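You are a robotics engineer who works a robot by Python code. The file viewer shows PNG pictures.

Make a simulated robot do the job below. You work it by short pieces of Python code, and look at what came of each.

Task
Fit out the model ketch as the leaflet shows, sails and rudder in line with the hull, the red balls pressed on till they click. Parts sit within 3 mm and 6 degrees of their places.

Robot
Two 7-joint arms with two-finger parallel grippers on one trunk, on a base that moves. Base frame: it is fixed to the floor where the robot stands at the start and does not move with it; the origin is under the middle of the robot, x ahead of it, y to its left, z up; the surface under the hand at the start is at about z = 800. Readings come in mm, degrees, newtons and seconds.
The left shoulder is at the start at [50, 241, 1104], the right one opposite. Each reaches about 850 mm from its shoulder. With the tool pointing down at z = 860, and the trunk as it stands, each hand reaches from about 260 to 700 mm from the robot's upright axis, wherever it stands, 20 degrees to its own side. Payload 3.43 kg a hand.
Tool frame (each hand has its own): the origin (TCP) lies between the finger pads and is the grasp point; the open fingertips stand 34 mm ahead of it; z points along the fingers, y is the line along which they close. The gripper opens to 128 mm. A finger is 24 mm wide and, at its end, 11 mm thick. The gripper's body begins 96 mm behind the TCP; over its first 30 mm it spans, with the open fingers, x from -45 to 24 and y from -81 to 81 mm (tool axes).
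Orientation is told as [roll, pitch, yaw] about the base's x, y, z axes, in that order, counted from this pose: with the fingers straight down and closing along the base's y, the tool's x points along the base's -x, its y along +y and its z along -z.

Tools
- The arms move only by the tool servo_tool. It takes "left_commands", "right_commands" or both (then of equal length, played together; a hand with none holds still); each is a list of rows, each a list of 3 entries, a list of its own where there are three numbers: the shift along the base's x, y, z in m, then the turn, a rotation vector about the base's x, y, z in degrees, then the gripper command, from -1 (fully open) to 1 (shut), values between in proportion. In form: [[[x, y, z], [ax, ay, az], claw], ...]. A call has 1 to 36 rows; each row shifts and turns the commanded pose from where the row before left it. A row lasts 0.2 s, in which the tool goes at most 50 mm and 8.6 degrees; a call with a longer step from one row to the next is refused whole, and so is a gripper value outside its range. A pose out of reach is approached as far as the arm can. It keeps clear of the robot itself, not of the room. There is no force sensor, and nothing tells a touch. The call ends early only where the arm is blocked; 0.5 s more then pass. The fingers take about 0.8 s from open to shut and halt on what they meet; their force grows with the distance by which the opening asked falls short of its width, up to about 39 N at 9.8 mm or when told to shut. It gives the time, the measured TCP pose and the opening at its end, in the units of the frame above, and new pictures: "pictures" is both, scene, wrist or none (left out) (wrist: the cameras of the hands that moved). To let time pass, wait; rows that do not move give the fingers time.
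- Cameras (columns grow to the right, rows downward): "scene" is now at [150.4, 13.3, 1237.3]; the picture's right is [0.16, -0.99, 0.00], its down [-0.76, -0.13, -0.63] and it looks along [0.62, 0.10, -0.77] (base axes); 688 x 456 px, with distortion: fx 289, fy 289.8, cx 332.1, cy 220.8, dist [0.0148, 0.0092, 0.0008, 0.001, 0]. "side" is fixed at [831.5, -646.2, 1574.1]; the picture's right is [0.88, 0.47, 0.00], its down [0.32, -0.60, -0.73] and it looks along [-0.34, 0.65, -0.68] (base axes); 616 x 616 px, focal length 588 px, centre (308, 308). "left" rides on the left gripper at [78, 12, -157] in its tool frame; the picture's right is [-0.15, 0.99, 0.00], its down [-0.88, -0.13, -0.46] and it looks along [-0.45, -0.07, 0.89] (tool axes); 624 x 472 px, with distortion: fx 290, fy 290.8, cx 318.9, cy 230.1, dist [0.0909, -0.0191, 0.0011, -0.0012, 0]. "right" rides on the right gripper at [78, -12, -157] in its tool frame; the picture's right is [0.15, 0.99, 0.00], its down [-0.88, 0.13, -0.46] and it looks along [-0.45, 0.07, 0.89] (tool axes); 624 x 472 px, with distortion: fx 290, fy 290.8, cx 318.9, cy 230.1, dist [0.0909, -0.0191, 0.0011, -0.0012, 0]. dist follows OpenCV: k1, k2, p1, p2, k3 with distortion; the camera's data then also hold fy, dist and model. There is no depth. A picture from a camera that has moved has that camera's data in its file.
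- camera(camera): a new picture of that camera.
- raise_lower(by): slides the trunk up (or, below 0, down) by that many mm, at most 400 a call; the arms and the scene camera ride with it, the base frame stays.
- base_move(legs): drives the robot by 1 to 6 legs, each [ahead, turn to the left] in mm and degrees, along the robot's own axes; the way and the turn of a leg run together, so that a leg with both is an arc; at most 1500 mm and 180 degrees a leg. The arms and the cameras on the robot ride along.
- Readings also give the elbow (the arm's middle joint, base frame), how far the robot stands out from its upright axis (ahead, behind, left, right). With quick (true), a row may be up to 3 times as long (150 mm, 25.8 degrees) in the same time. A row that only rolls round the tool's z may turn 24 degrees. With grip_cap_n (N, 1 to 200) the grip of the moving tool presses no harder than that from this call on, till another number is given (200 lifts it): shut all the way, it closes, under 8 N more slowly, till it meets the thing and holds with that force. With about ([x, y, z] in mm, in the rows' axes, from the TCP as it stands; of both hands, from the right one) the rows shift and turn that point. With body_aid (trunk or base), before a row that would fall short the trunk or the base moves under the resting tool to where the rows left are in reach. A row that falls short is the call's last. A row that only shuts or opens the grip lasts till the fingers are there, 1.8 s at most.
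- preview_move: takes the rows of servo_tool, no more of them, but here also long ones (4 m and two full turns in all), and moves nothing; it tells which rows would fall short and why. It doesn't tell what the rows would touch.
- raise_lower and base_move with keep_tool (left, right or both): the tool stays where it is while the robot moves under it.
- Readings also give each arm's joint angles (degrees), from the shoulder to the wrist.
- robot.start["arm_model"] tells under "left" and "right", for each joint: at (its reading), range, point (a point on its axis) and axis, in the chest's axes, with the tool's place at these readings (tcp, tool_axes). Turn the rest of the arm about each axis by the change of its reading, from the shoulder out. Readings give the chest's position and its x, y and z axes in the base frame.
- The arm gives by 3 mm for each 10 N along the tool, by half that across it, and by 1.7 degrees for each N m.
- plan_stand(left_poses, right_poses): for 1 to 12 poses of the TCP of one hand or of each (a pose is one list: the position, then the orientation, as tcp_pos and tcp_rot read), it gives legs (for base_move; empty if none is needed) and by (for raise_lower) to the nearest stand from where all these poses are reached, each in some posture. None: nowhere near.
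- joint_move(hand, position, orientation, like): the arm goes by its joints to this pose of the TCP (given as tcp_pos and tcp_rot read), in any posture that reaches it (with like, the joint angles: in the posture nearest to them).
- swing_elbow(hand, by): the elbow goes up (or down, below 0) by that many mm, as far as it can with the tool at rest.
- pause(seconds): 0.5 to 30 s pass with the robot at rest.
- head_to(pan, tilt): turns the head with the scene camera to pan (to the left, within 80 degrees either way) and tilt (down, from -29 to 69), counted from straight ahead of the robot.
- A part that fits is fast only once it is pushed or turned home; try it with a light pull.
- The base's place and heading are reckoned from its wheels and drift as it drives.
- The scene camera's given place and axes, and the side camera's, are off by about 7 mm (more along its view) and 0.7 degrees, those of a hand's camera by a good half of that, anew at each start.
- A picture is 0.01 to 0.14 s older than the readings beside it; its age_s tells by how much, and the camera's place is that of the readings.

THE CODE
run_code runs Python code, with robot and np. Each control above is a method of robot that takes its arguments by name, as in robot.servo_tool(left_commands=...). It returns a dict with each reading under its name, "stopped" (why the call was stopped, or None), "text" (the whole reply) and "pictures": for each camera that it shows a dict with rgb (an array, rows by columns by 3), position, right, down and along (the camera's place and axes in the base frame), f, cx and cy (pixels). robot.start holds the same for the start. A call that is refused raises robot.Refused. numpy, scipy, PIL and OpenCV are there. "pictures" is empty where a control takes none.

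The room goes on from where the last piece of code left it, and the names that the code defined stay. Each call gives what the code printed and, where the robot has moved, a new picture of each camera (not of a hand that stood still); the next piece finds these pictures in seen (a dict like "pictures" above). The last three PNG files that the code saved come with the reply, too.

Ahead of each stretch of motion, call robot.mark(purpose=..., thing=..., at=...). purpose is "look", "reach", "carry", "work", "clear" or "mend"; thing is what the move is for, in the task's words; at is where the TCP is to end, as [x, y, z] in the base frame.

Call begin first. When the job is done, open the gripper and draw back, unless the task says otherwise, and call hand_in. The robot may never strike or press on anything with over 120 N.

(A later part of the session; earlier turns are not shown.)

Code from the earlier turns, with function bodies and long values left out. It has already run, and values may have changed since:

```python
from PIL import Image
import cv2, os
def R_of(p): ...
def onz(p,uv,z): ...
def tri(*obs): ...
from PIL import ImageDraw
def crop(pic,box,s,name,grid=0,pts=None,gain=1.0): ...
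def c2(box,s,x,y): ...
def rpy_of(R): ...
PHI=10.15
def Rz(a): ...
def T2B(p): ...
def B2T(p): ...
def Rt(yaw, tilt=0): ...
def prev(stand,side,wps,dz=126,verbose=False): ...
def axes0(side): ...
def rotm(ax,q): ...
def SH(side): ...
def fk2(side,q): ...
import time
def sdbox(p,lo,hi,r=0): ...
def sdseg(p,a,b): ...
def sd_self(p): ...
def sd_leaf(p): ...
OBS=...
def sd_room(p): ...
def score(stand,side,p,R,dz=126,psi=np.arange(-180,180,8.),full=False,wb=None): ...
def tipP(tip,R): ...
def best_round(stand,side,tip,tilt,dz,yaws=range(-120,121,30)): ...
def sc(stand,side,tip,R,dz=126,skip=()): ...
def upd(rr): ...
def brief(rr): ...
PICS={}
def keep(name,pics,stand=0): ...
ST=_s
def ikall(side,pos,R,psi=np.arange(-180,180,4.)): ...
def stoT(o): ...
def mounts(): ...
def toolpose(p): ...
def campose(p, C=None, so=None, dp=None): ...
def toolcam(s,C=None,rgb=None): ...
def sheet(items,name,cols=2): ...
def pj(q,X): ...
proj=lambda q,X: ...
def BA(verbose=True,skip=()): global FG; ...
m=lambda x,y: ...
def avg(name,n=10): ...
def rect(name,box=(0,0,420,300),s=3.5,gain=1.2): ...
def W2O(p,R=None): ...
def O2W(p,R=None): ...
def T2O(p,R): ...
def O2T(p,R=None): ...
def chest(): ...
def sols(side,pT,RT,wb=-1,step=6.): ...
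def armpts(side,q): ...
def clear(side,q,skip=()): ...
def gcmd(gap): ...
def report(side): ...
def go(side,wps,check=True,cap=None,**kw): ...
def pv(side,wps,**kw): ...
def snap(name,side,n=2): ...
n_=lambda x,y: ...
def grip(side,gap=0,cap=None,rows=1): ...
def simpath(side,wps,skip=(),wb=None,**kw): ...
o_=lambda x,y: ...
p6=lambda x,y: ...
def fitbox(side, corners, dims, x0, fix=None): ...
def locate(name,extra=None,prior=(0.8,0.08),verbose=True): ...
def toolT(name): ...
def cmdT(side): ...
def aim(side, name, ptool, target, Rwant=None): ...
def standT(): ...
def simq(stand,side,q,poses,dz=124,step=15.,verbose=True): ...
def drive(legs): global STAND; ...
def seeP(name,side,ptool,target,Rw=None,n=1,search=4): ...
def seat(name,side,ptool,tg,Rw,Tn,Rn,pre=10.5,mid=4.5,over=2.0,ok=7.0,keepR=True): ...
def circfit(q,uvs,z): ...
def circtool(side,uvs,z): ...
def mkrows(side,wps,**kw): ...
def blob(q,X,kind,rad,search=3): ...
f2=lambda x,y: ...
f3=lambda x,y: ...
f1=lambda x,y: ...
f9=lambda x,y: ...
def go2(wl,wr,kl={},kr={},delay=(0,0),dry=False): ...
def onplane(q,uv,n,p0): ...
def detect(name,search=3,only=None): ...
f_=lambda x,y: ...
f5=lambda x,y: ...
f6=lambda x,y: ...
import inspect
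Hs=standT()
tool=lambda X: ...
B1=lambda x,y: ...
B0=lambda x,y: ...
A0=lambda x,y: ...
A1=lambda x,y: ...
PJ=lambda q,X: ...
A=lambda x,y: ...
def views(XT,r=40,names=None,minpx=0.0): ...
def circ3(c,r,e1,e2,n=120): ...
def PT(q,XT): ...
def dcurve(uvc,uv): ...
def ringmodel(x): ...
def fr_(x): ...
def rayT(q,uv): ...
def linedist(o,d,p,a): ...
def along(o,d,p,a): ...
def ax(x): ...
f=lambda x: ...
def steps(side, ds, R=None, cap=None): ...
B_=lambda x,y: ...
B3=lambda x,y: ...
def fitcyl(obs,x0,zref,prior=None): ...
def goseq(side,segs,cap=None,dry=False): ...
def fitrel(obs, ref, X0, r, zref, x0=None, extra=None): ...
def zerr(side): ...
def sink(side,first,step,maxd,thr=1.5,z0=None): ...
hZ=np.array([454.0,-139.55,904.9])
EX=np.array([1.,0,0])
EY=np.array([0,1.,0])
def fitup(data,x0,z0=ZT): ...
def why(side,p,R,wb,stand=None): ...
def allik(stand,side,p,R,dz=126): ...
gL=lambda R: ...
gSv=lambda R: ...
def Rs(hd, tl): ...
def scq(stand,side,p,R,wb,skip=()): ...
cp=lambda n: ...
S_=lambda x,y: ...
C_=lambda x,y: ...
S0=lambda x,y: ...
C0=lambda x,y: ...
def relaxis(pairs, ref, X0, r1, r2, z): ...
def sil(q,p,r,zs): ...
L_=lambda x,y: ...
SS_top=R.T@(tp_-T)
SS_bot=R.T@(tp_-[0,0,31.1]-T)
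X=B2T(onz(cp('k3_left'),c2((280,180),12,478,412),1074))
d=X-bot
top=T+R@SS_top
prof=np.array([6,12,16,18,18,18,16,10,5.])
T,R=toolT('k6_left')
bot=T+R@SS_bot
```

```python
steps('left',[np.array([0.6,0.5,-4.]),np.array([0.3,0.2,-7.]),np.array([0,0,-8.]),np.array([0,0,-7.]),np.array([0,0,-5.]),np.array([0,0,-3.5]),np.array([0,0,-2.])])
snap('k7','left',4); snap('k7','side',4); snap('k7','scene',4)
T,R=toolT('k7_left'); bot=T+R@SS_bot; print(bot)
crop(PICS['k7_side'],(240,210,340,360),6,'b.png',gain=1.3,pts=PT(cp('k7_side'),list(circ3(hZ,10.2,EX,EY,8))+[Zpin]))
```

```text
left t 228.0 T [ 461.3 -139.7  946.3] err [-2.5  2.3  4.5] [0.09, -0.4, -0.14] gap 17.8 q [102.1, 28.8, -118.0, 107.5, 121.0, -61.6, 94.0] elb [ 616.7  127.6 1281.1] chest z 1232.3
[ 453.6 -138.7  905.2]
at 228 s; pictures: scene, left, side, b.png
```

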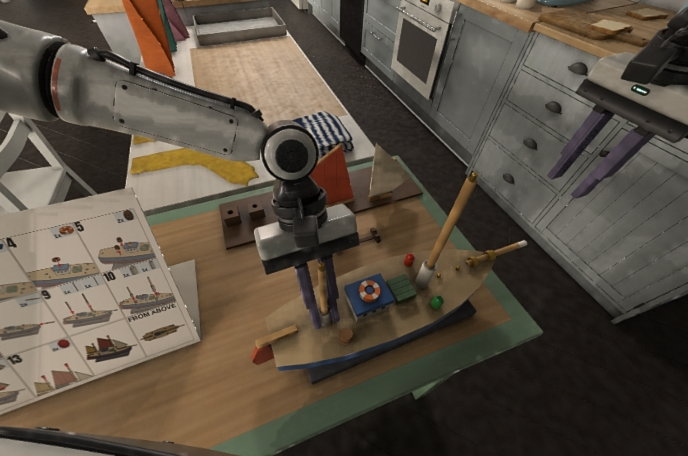

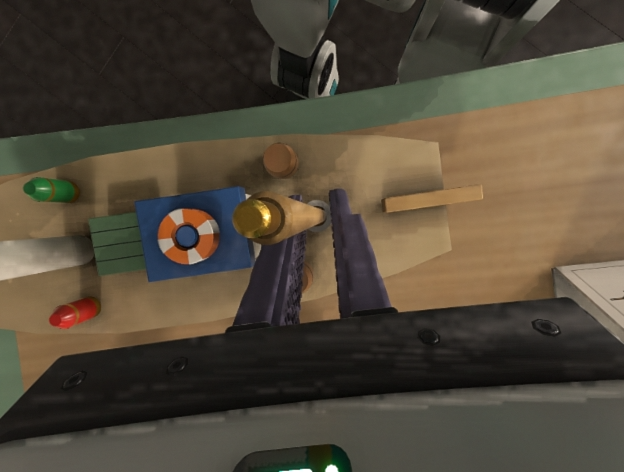

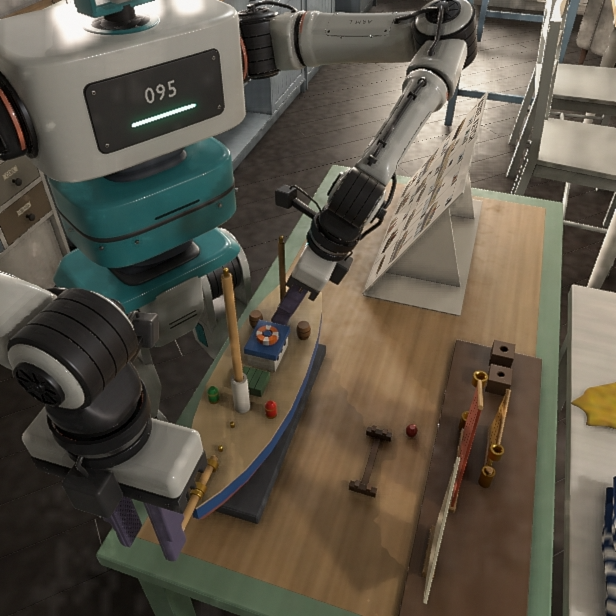

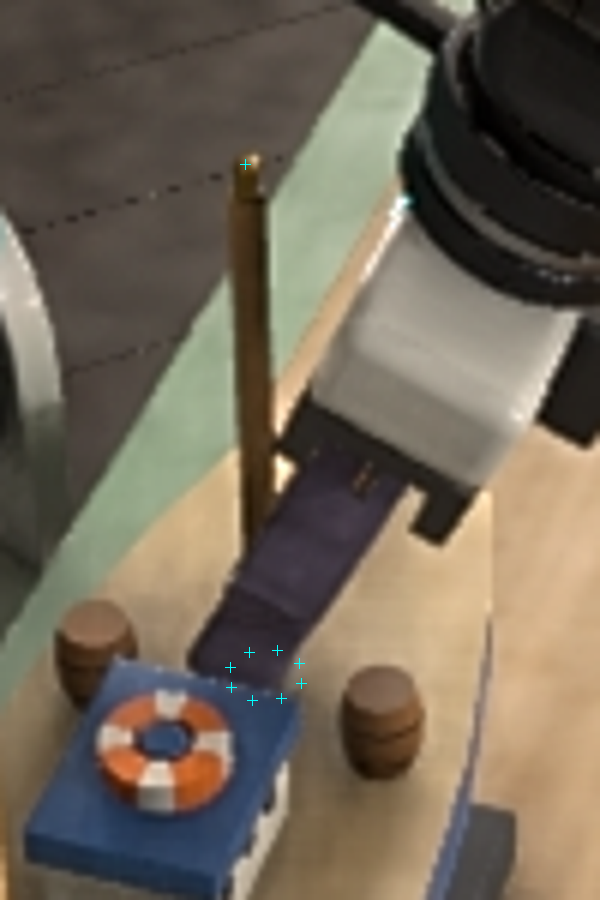

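```python
robot.mark(purpose='clear',thing='short sleeve',at=W2O(T2B(np.array([510,-140,1030.]))).tolist())
grip('left',34); snap('k8','left',3); snap('k8','side',10)
for nm,X in [('main rings',(766,-185,880)),('main peak',(766,-294,990)),('miz ring',(812,-280,880)),('jib',(749,-400,860))]:
    print(nm)
    for o in views(X)[:10]: print('  ',o)
crop(PICS['k8_side'],(400,350,540,616),4.2,'a.png',gain=1.3)
```

```text
left t 228.8 T [ 461.7 -139.3  944.1] err [-2.2  2.7  2.3] [0.09, -0.4, -0.14] gap 33.9 q [101.9, 28.8, -118.1, 107.5, 120.9, -61.5, 94.0] elb [ 616.8  130.2 1279.4] chest z 1232.2
main rings
   (312, 'n1_left', [289.0, 250.0], [823.0, 35.0, 1094.0])
   (312, 'n2_left', [290.0, 250.0], [822.0, 36.0, 1094.0])
   (410, 'm1_left', [301.0, 237.0], [822.0, 94.0, 1175.0])
   (410, 'm2_left', [300.0, 237.0], [822.0, 94.0, 1175.0])
   (477, 'm0_left', [305.0, 235.0], [823.0, 139.0, 1226.0])
   (477, 'r10_left', [305.0, 235.0], [824.0, 139.0, 1226.0])
   (477, 'r11_left', [305.0, 235.0], [823.0, 139.0, 1226.0])
   (477, 'r12_left', [305.0, 235.0], [823.0, 139.0, 1226.0])
   (477, 'r13_left', [305.0, 235.0], [823.0, 139.0, 1226.0])
   (477, 'r9_left', [305.0, 235.0], [823.0, 139.0, 1226.0])
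main peak
   (357, 'r7_right', [542.0, 21.0], [628.0, -168.0, 1294.0])
   (357, 'r8_right', [544.0, 21.0], [628.0, -168.0, 1294.0])
   (362, 'r7_left', [405.0, 75.0], [524.0, -25.0, 974.0])
   (362, 'r8_left', [404.0, 75.0], [523.0, -25.0, 974.0])
   (363, 'r6_left', [405.0, 74.0], [524.0, -25.0, 974.0])
   (402, 'r6_right', [500.0, 32.0], [631.0, -169.0, 1347.0])
   (562, 'h0_right', [417.0, 247.0], [447.0, -355.0, 1449.0])
   (564, 'g0_right', [417.0, 249.0], [443.0, -353.0, 1448.0])
   (598, 's1_right', [279.0, 292.0], [394.0, -201.0, 1449.0])
   (633, 'h0_left', [223.0, 305.0], [579.0, 108.0, 1443.0])
miz ring
   (381, 'n1_left', [340.0, 296.0], [823.0, 35.0, 1094.0])
   (381, 'n2_left', [341.0, 296.0], [822.0, 36.0, 1094.0])
   (462, 'b4_right', [319.0, 231.0], [445.0, -460.0, 1096.0])
   (477, 'm1_left', [340.0, 275.0], [822.0, 94.0, 1175.0])
   (477, 'm2_left', [340.0, 275.0], [822.0, 94.0, 1175.0])
   (537, 'n3_left', [614.0, 167.0], [468.0, -22.0, 1202.0])
   (543, 'm0_left', [339.0, 269.0], [823.0, 139.0, 1226.0])
   (543, 'r10_left', [339.0, 269.0], [824.0, 139.0, 1226.0])
   (543, 'r11_left', [339.0, 269.0], [823.0, 139.0, 1226.0])
   (543, 'r12_left', [339.0, 268.0], [823.0, 139.0, 1226.0])
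jib
   (259, 'r0_right', [342.0, 282.0], [544.0, -389.0, 1018.0])
   (460, 'r2_right', [285.0, 307.0], [377.0, -293.0, 1108.0])
   (507, 'r7_right', [512.0, 109.0], [628.0, -168.0, 1294.0])
   (507, 'r8_right', [513.0, 109.0], [628.0, -168.0, 1294.0])
   (512, 'm7_left', [544.0, 109.0], [469.0, -204.0, 1241.0])
   (514, 'm6_left', [544.0, 108.0], [468.0, -204.0, 1242.0])
   (528, 'm5_left', [535.0, 104.0], [468.0, -205.0, 1262.0])
   (538, 'm4_left', [530.0, 102.0], [468.0, -203.0, 1273.0])
   (548, 'm3_left', [525.0, 97.0], [467.0, -204.0, 1288.0])
   (552, 'r6_right', [487.0, 105.0], [631.0, -169.0, 1347.0])
at 229 s; pictures: scene, left, side, a.png
```

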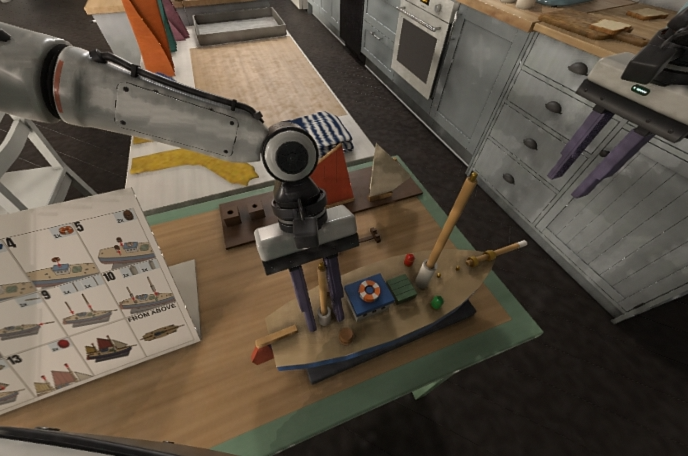

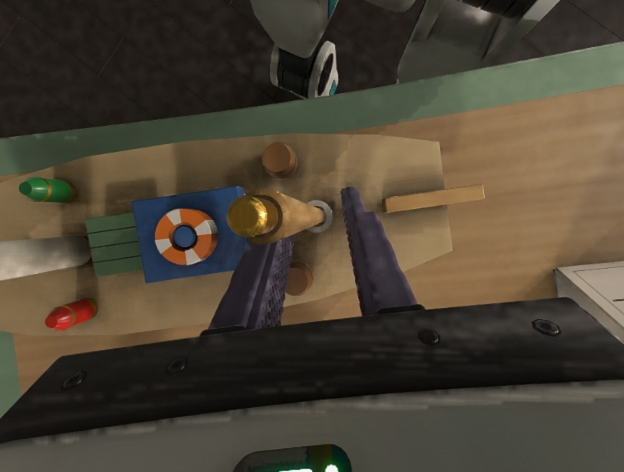

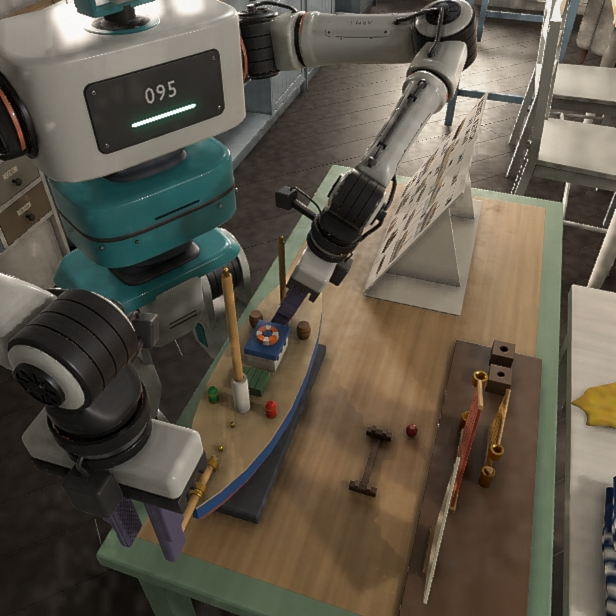

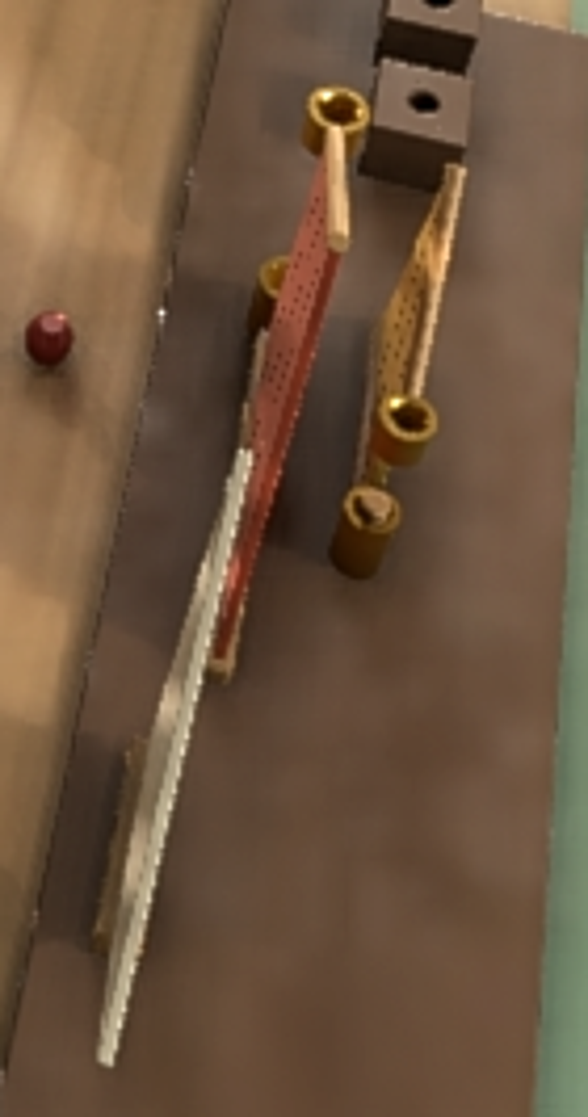

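```python
def rectU(name,u,v0,v1,z0,z1,s=3.,gain=1.3,slope=0.,vref=0.):
    q=cp(name); zz,vv=np.mgrid[z1:z0:-1/s,v1:v0:-1/s]; X=np.stack([u+slope*(vv-vref),vv,zz],-1).reshape(-1,3)
    uv=PT(q,X).reshape(*vv.shape,2).astype(np.float32); dep=((X@Rz(PHI).T-q['position'])@q['along']).reshape(vv.shape)
    Xc=(X@Rz(PHI).T-q['position'])@R_of(q).T; bad=((Xc[:,0]**2+Xc[:,1]**2)>(1.7*Xc[:,2])**2).reshape(vv.shape)|(dep<10); uv[bad]=-10
    a=cv2.remap(q['rgb'],uv[...,0],uv[...,1],cv2.INTER_CUBIC); im=Image.fromarray(np.clip(a*gain,0,255).astype(np.uint8)); d=ImageDraw.Draw(im)
    for v in range(int(np.ceil(v0/20))*20,int(v1),20): x=(v1-v)*s; d.line([(x,0),(x,10)],fill=(255,255,0)); d.text((x+2,10),str(v),fill=(255,255,0))
    for z in range(int(np.ceil(z0/20))*20,int(z1),20): y=(z1-z)*s; d.line([(0,y),(10,y)],fill=(255,255,0)); d.text((12,y-5),str(z),fill=(255,255,0))
    for v in range(int(np.ceil(v0/20))*20,int(v1),20):
        for z in range(int(np.ceil(z0/20))*20,int(z1),20): x=(v1-v)*s;y=(z1-z)*s; d.point([(x,y),(x+1,y),(x,y+1),(x-1,y),(x,y-1)],fill=(0,255,255))
    return im
sheet([rectU('l2_scene',766,-340,-160,795,1015,4),rectU('r2_right',766,-340,-160,795,1015,4),rectU('r1_right',766,-340,-160,795,1015,4),rectU('r8_right',766,-340,-160,795,1015,4)],'a.png')
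sheet([rectU('l2_scene',749,-510,-340,795,1005,4),rectU('m7_left',749,-510,-340,795,1005,4),rectU('r0_right',749,-510,-340,795,1005,4),rectU('r8_right',749,-510,-340,795,1005,4)],'b.png')
```

```text
at 229 s; pictures: a.png, b.png
```

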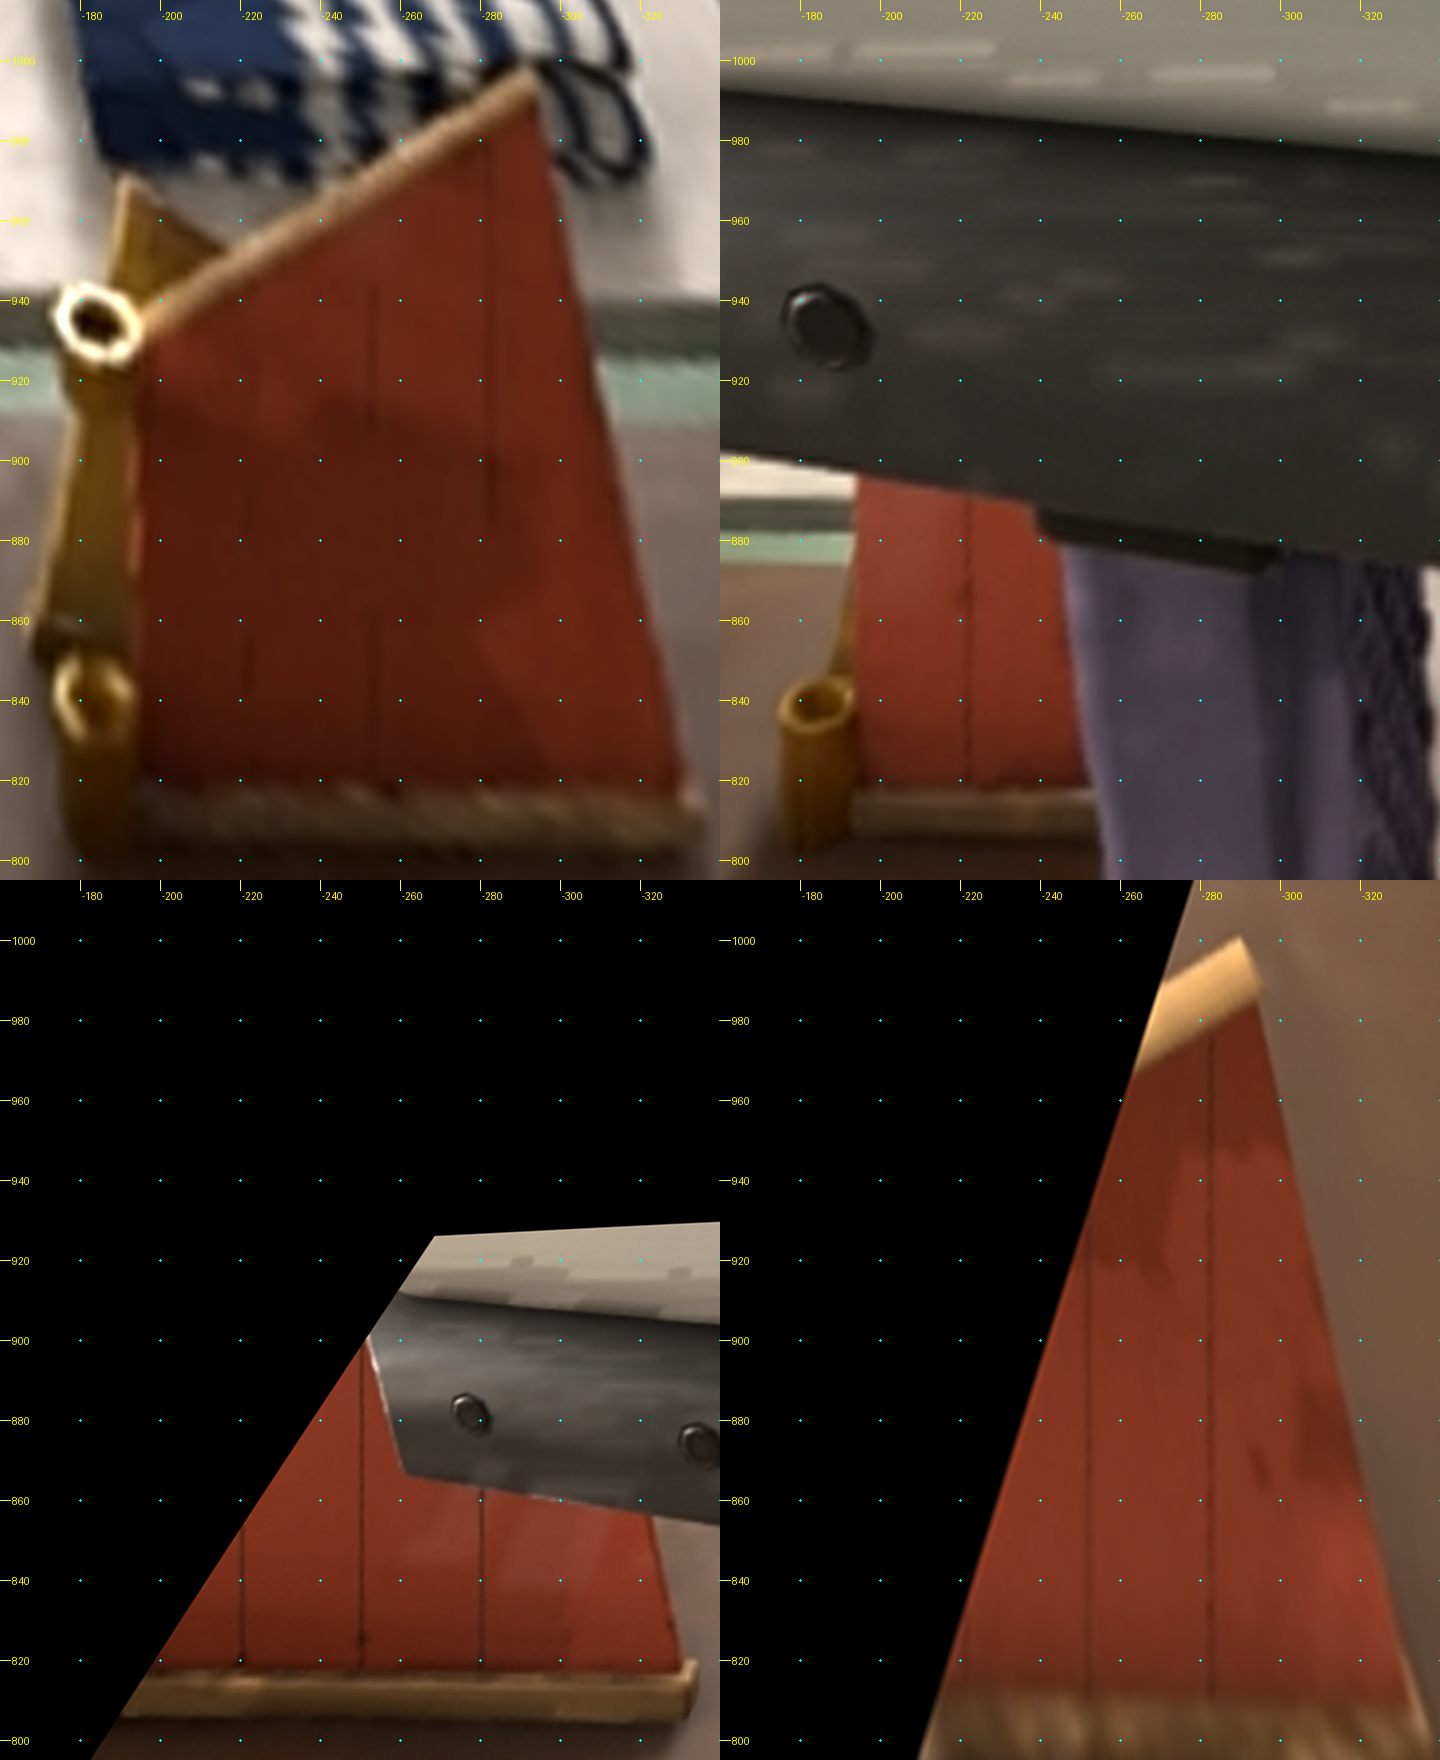

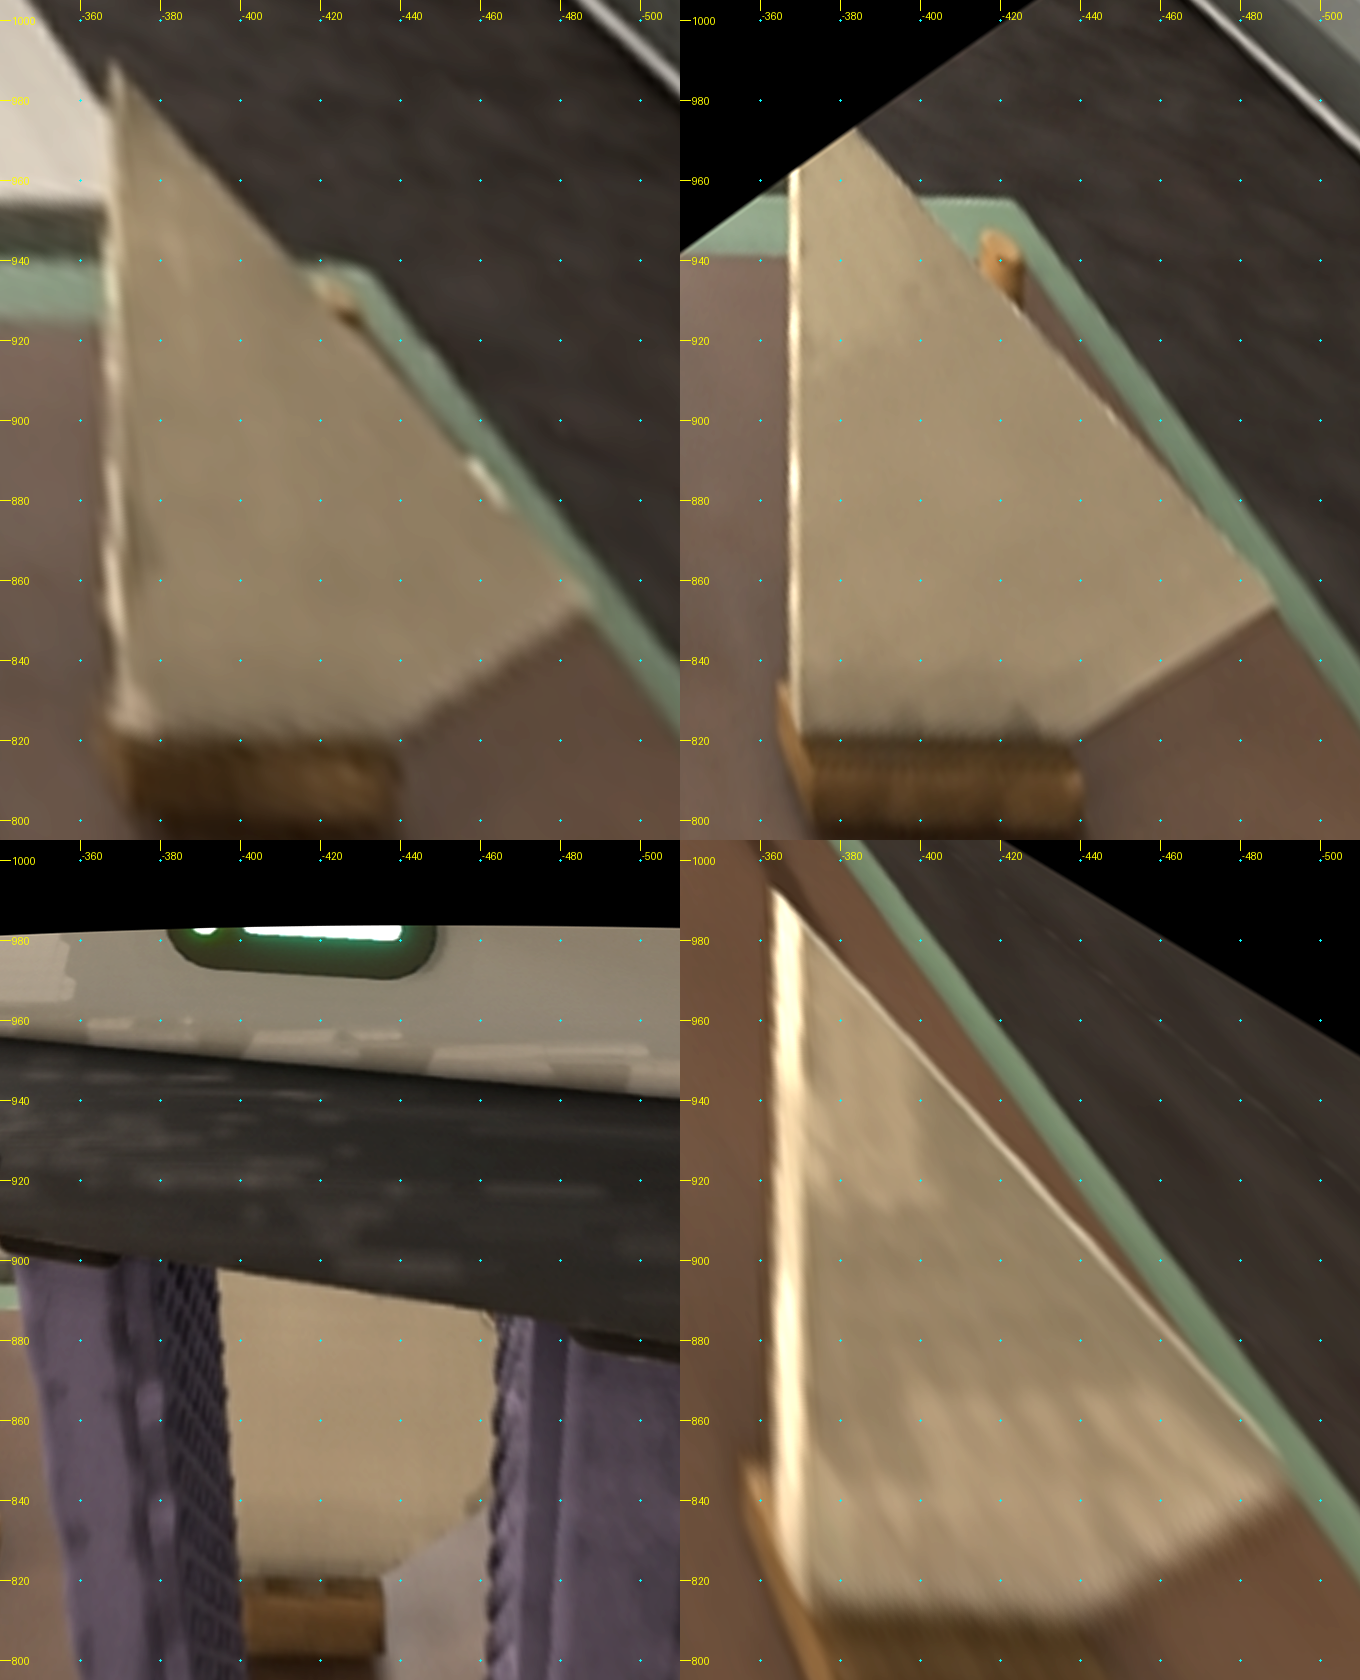

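```python
sheet([crop(PICS['k8_side'],(452,362,522,502),7,None,gain=1.3),crop(PICS['m1_left'],(285,185,355,300),8,None,gain=1.3),crop(PICS['n1_left'],(285,190,355,315),7.8,None,gain=1.3)],'a.png',3)
sheet([crop(PICS['b1_right'],(500,0,624,110),7,None,gain=1.3),crop(PICS['r13_right'],(530,270,624,380),7,None,gain=1.3)],'b.png')
print(views((812,-215,925))[:12])
```

```text
[(302, 'n1_left', [338.0, 297.0], [823.0, 35.0, 1094.0]), (302, 'n2_left', [339.0, 297.0], [822.0, 36.0, 1094.0]), (398, 'm1_left', [338.0, 272.0], [822.0, 94.0, 1175.0]), (398, 'm2_left', [338.0, 272.0], [822.0, 94.0, 1175.0]), (465, 'm0_left', [337.0, 265.0], [823.0, 139.0, 1226.0]), (465, 'r10_left', [337.0, 264.0], [824.0, 139.0, 1226.0]), (465, 'r11_left', [337.0, 264.0], [823.0, 139.0, 1226.0]), (465, 'r12_left', [337.0, 264.0], [823.0, 139.0, 1226.0]), (465, 'r13_left', [337.0, 264.0], [823.0, 139.0, 1226.0]), (465, 'r9_left', [337.0, 264.0], [823.0, 139.0, 1226.0]), (653, 'h0_left', [273.0, 278.0], [579.0, 108.0, 1443.0]), (653, 'h0_right', [452.0, 236.0], [447.0, -355.0, 1449.0])]
at 229 s; pictures: a.png, b.png
```

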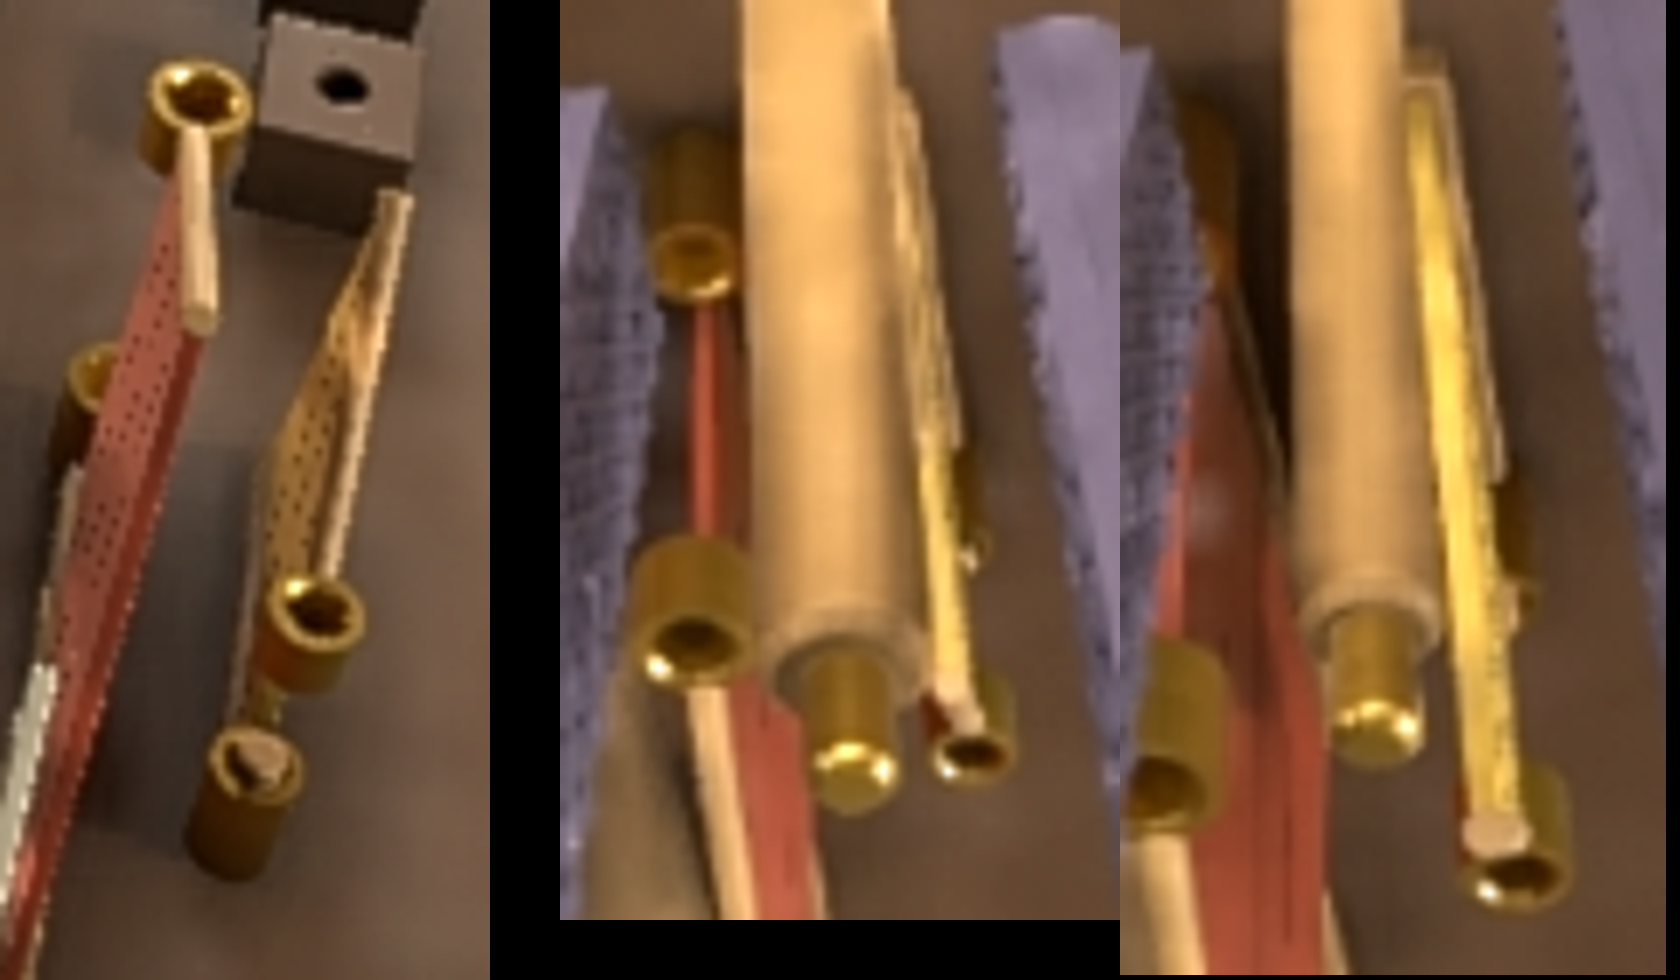

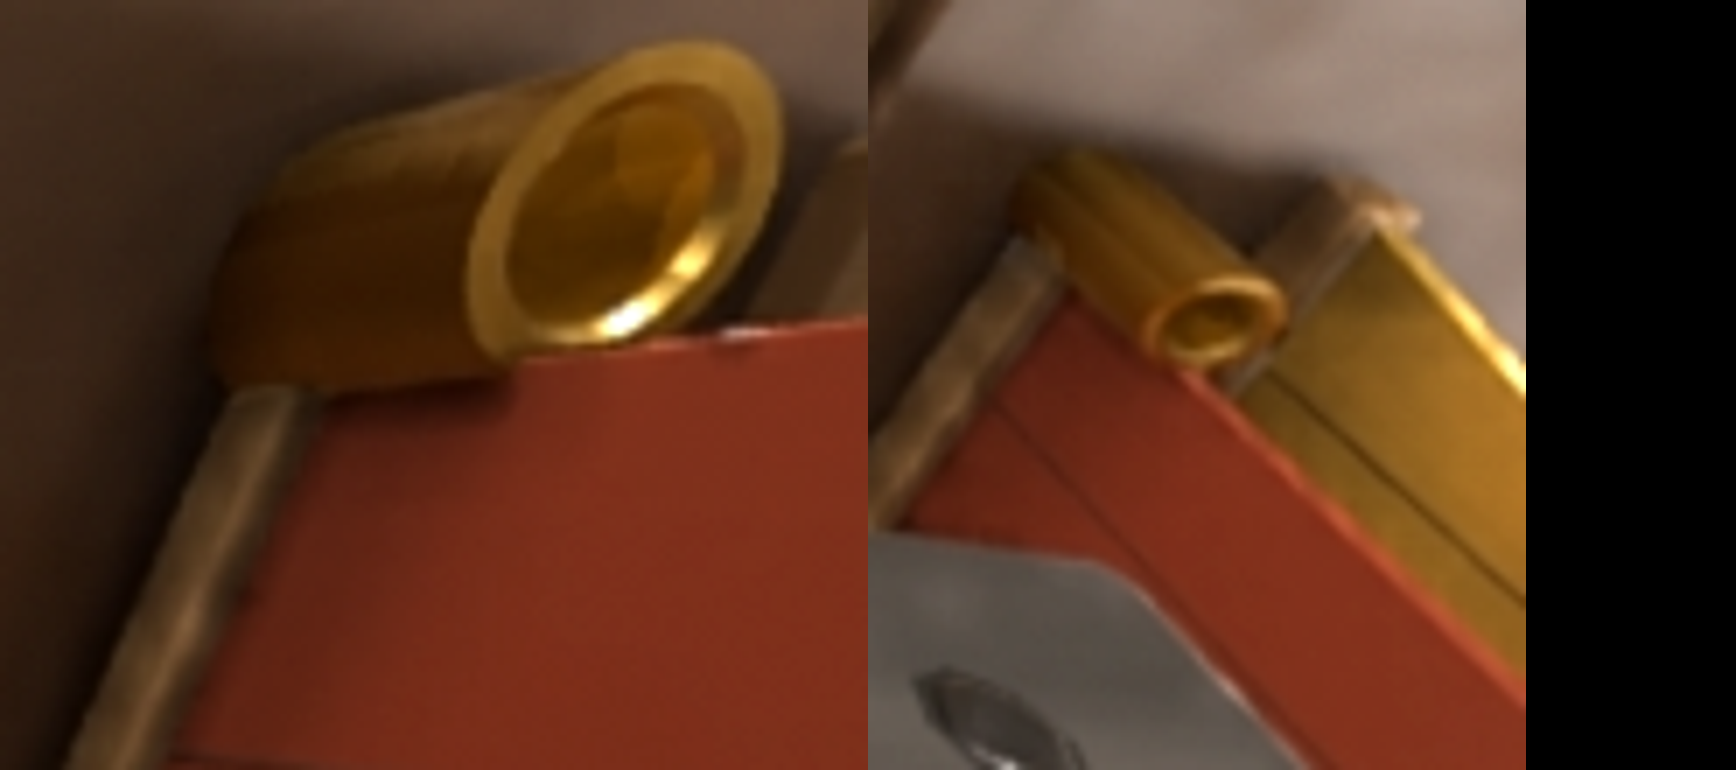

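```python
S_=lambda x,y:c2((452,362),7,x,y); M_=lambda x,y:c2((285,185),8,x-560,y); N_=lambda x,y:c2((285,190),7.8,x-1120,y)
def tr(nm,*o):
    X,e=tri(*[(cp(n),uv) for n,uv in o]); print(nm,B2T(X),e); return B2T(X)
mt=tr('main top ring',('k8_side',S_(199,98)),('m1_left',M_(693,650)))
ml=tr('main low ring',('m1_left',M_(694,262)),('b1_right',c2((500,0),7,625,205)),('r13_right',c2((530,270),7,1213-868,327)))
zt=tr('miz top ring',('k8_side',S_(316,610)),('m1_left',M_(973,753)),('n1_left',N_(1517,875)))
zp=tr('miz peak',('k8_side',S_(397,197)),('m1_left',M_(957,705)),('n1_left',N_(1497,835)))
zb=tr('miz boom end',('m1_left',M_(895,110)),('n1_left',N_(1424,85)),('r13_right',c2((530,270),7,1382-868,205)))
q=cp('k8_side')
for z in (830,835,840): print(z,B2T(onz(q,S_(255,765),z)))
print('ring bottom',B2T(onz(q,S_(229,845),806.5)))
for z in (993,996): print('main peak',B2T(onz(q,S_(202,317),z)))
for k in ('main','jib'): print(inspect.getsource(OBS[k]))
```

```text
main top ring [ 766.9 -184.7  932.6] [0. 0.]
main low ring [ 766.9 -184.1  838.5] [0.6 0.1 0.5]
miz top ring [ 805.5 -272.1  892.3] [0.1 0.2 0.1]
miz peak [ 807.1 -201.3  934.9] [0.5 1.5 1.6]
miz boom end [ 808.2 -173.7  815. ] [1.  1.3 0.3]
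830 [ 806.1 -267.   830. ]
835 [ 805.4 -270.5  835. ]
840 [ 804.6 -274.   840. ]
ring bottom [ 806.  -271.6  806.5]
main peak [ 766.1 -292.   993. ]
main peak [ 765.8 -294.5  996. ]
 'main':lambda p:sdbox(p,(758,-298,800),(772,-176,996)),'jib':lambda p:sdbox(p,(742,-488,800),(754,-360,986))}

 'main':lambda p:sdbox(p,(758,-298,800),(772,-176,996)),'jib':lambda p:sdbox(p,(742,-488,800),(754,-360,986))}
at 229 s; pictures: none, as the robot has not moved
```

```python
OBS['main']=lambda p:sdbox(p,(757,-335,800),(776,-174,997)); OBS['miz']=lambda p:sdbox(p,(797,-282,800),(815,-172,937))
PO=[('mainPick',(766.5,-232,945)),('mainTop',(454.6,-271.5,1303)),('mainBot',(454.6,-271.5,1104)),('mizPick',(806.3,-236,900)),('mizTop',(453.8,-103.6,1180)),('mizBot',(453.8,-103.6,1030)),('jibPick',(749,-400,925)),('jibTop',(455,-370,1060)),('jibBot',(455,-370,1023)),('b2Pick',(689,-216,837)),('b2Put',(455,-319,1185))]
for st_ in [(145,-23,0),(145,-23,6),(145,-23,12),(130,-23,12)]:
    print(st_)
    for yaw in (-90,90):
        print('  ',yaw,*[nm+':'+scq(st_,'right',np.array(p,float),Rt(yaw),1) for nm,p in PO])
print(ST.keys()); print({k:v for k,v in ST.items() if 'stand' in k or 'out' in k or 'head' in k})
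```

```text
(145, -23, 0)
   -90 mainPick: 41( -66) mainTop: 17( -35) mainBot: 34( -27) mizPick:  .       mizTop: 40( -19) mizBot: 50(  -6) jibPick: 33( -83) jibTop: 27( -43) jibBot: 16( -43) b2Pick:  .       b2Put: 41( -37)
   90 mainPick: 41( 113) mainTop: 17( 144) mainBot: 34( 152) mizPick:  .       mizTop: 37( 154) mizBot: 30( 161) jibPick: 33(  96) jibTop: 12( 136) jibBot:  .       b2Pick:  .       b2Put: 41( 142)
(145, -23, 6)
   -90 mainPick: 41( -61) mainTop:  4( -30) mainBot: 20( -23) mizPick:  .       mizTop: 39( -17) mizBot: 34(  -1) jibPick: 33( -77) jibTop:  .       jibBot:  .       b2Pick:  .       b2Put:  7( -29)
   90 mainPick: 41( 118) mainTop:  4( 149) mainBot: 20( 156) mizPick:  .       mizTop: 27( 162) mizBot: 18( 165) jibPick: 33( 102) jibTop:  .       jibBot:  .       b2Pick:  .       b2Put:  7( 150)
(145, -23, 12)
   -90 mainPick: 41( -55) mainTop:  .       mainBot:  7( -20) mizPick:  .       mizTop: 42(  -9) mizBot: 18(   2) jibPick: 33( -75) jibTop:  .       jibBot:  .       b2Pick:  .       b2Put:  .      
   90 mainPick: 41( 124) mainTop:  .       mainBot:  7( 159) mizPick:  .       mizTop: 20( 165) mizBot: 18(-165) jibPick: 33( 104) jibTop:  .       jibBot:  .       b2Pick:  .       b2Put:  .      
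(130, -23, 12)
   -90 mainPick: 41( -58) mainTop:  .       mainBot: 15( -21) mizPick:  .       mizTop: 55(  -6) mizBot: 26(  -1) jibPick: 33( -77) jibTop:  .       jibBot:  .       b2Pick:  .       b2Put:  .      
   90 mainPick: 41( 121) mainTop:  .       mainBot: 15( 158) mizPick:  .       mizTop: 25( 162) mizBot: 14(-167) jibPick: 33( 102) jibTop:  .       jibBot:  .       b2Pick:  .       b2Put:  .      
dict_keys(['stopped', 'text', 'time_s', 'left_tcp_pos', 'left_tcp_rot', 'left_finger_gap', 'left_joint angles', 'left_elbow', 'right_tcp_pos', 'right_tcp_rot', 'right_finger_gap', 'right_joint angles', 'right_elbow', 'trunk travel left (down, up)', 'robot x, y, heading', 'stands out', 'chest position', 'chest axes', 'head pan, tilt', 'pictures', 'arm_model', "left joints allow a turn about the tool's z of", "right joints allow a turn about the tool's z of"])
{'robot x, y, heading': [143.5, -1.2, -21.1], 'stands out': [640.0, 280.0, 443.0, 487.0], 'head pan, tilt': [9.4, 50.7], "left joints allow a turn about the tool's z of": [270.0, -100.0], "right joints allow a turn about the tool's z of": [270.0, -70.0]}
at 229 s; pictures: none, as the robot has not moved
```

```python
SK={'mainPick':('main',),'mizPick':('main','miz'),'jibPick':('main','miz','jib'),'b2Pick':('main','miz','jib'),'mainTop':('mastM',),'mainBot':('mastM',),'mizTop':('mastZ',),'mizBot':('mastZ',),'b2Put':('mastM',),'jibTop':(),'jibBot':()}
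def sc1(stand,side,p,R,wb,skip=(),dz=126):
    sv={k:OBS.pop(k) for k in skip if k in OBS}
    r_=score(stand,side,p,R,wb=wb,dz=dz); OBS.update(sv); return r_
YW={'mainPick':-90,'mainTop':90,'mainBot':90,'mizPick':90,'mizTop':90,'mizBot':90,'jibPick':-90,'jibTop':-90,'jibBot':-90,'b2Pick':-90,'b2Put':-90}
t0=time.time(); res=[]
for u in (120,147):
  for v in (-100,-60,-23,20,60,100):
    for hd in (-10,-5,0,5,10,15):
        s_=[sc1((u,v,hd),'right',np.array(p,float),Rt(YW[nm]),1,SK[nm]) for nm,p in PO]; res.append((min(s_),(u,v,hd),np.round(s_).astype(int).tolist()))
res.sort(key=lambda r:-r[0]); print([n for n,p in PO])
for r_ in res[:12]: print(r_)
print(time.time()-t0)
print('left at H'); 
for tl in (0,10,20):
    print(tl,[scq(Hs,'left',np.array(p,float),Rt(y,tl),-1,SK[nm]) for nm,p,y in [('mainPick',(766.5,-225,940),-90),('mainTop',(454.6,-278,1298),90),('mainBot',(454.6,-278,1099),90),('mizPick',(806.3,-236,900),-90),('mizTop',(453.8,-103.6,1180),-90),('mizBot',(453.8,-103.6,1030),-90)]])
```

```text
['mainPick', 'mainTop', 'mainBot', 'mizPick', 'mizTop', 'mizBot', 'jibPick', 'jibTop', 'jibBot', 'b2Pick', 'b2Put']
(np.float64(10.498576089068479), (147, -60, 5), [48, 17, 22, 12, 31, 24, 84, 10, 14, 39, 33])
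(np.float64(5.158915772215082), (147, -100, 5), [52, 29, 26, 5, 34, 27, 100, 13, 9, 42, 46])
(np.float64(-7.8129158146340245), (120, -100, 10), [49, 20, 23, -8, 32, 22, 95, 18, 14, 41, 43])
(-99, (120, -100, -10), [-99, 51, 68, -99, 47, 30, -99, 28, 16, -13, 79])
(-99, (120, -100, -5), [-99, 41, 61, -99, 47, 35, 17, 28, 16, 6, 75])
(-99, (120, -100, 0), [8, 41, 45, -99, 48, 37, 74, 28, 16, 26, 60])
(-99, (120, -100, 5), [39, 30, 37, -99, 41, 29, 93, 28, 16, 35, 59])
(-99, (120, -100, 15), [56, 15, 17, 20, 24, 33, 93, -99, -99, 40, 26])
(-99, (120, -60, -10), [-99, 43, 74, -99, 59, 38, -99, 28, 16, -1, 74])
(-99, (120, -60, -5), [-99, 41, 63, -99, 58, 45, -99, 28, 16, 10, 64])
(-99, (120, -60, 0), [26, 29, 50, -99, 50, 35, 57, 28, 16, 24, 59])
(-99, (120, -60, 5), [41, 18, 37, -99, 43, 24, 72, 28, 16, 31, 42])
1.6203334331512451
left at H
0 [' 51( -35)', ' 10(-168)', ' 47(-153)', '  .      ', ' 42(  29)', ' 45(  38)']
10 [' 76( -28)', '  4( 170)', ' 32(-159)', '  .      ', ' 35(  35)', ' 22(  37)']
20 [' 89( -28)', '  .      ', ' 15(-165)', ' 55( -49)', ' 31(  38)', '  2(  30)']
at 229 s; pictures: none, as the robot has not moved
```

```python
Tc,Rc_=cmdT('left'); Rp=Rt(-90); gA=np.array([766.6,-228.,945.]); off=np.array([-0.7,2.3,2.5])
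wl=[(Tc-Rc_[:,2]*70+[12,0,0],Rc_),(np.array([620,-160,1055.]),Rt(-40,-10)),(gA-off+[-12,4,98],Rt(-86)),(gA-off+[0,0,75],Rp),(gA-off+[0,0,50],Rp)]
simpath('left',wl,blend=15,skip=('main',))
w2=[(gA-off,Rp),(gA-off+[0,0,50],Rp),(np.array([700,-210,1150.]),Rt(-95)),(np.array([600,-230,1300.]),Rt(-175)),(np.array([470,-275,1325.]),Rt(-260)),(np.array([455,-277,1298.]),Rt(-270)),(np.array([455,-277,1100.]),Rt(-270))]
rows,end,g=mkrows('left',wl+w2,v=140,w=24,blend=0); print(len(rows),robot.preview_move(left_commands=rows)['text'])
```

```text
[ 475.3 -142.   959.2] [ 102.3   29.6 -116.1  105.2  122.7  -64.8   92. ] mastZ 42
[ 519.7 -144.2 1011.4] [ 106.3   30.5 -112.2   98.3  126.4  -75.8   83.1] mastZ 92
[ 561.7 -150.8 1029.6] [ 107.6   27.3 -110.5   90.8  122.9  -83.2   67.4] mastZ 126
[ 603.7 -157.4 1047.9] [ 108.8   24.8 -109.3   84.4  118.1  -88.1   51. ] mastM 138
[ 647.5 -173.5 1052.1] [ 107.8   21.7 -108.9   75.6  113.9  -89.4   31.3] mastM 155
[ 692.4 -195.5 1047.2] [ 105.3   17.4 -108.8   63.4  111.1  -88.8    8.9] mastM 179
[ 737.3 -217.5 1042.4] [ 102.2   11.8 -108.7   48.   109.8  -87.7  -15.3] jib 192
[ 767.1 -230.2 1008.3] [  96.3    5.4 -109.1   32.1  109.1  -85.7  -34.1] jib 159
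[ 767.3 -230.3  992.5] [  94.9    5.3 -109.4   31.9  108.7  -84.3  -34.1] jib 147
[ 767.3 -230.3  992.5] [  94.9    5.3 -109.4   31.9  108.7  -84.3  -34.1] jib 147
18 every row is in reach
at 229 s; pictures: scene, side
```

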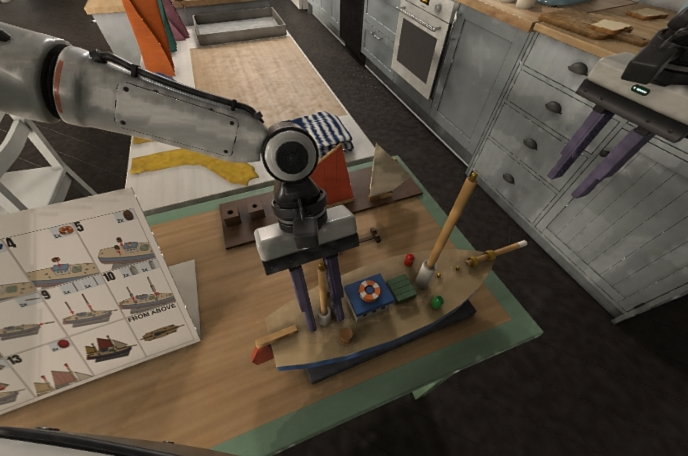

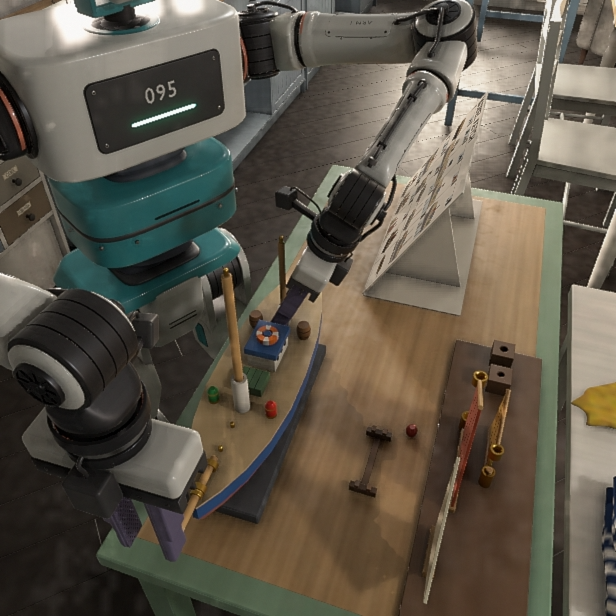

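```python
wl=[(Tc-Rc_[:,2]*70+[8,0,0],Rc_),(np.array([620,-160,1055.]),Rt(-40,-10)),(gA-off+[-12,4,100],Rt(-86)),(gA-off+[0,0,82],Rp),(gA-off+[0,0,62],Rp)]
robot.mark(purpose='reach',thing='red main sail',at=W2O(T2B(gA)).tolist())
go('left',wl,blend=15,v=36,gap=24,gspan=(0.4,1))
snap('a1','left',5); snap('a1','side',5); T,R=toolT('a1_left'); print(T)
crop(PICS['a1_left'],(240,90,420,330),4.5,'a.png',gain=1.3,pts=PT(cp('a1_left'),[mt,ml,(766,-293,994),zt,zp]))
```

```text
left t 232.5 T [ 766.4 -225.7 1007.6] err [-0.9  4.6  3.1] [-0.4, 0.2, 0.0] gap 24.0 q [96.5, 7.4, -107.5, 34.9, 107.7, -85.7, -33.1] elb [ 588.9   15.5 1259.9] chest z 1228.9
[ 766.6 -226.6 1007.4]
at 233 s; pictures: scene, left, side, a.png
```

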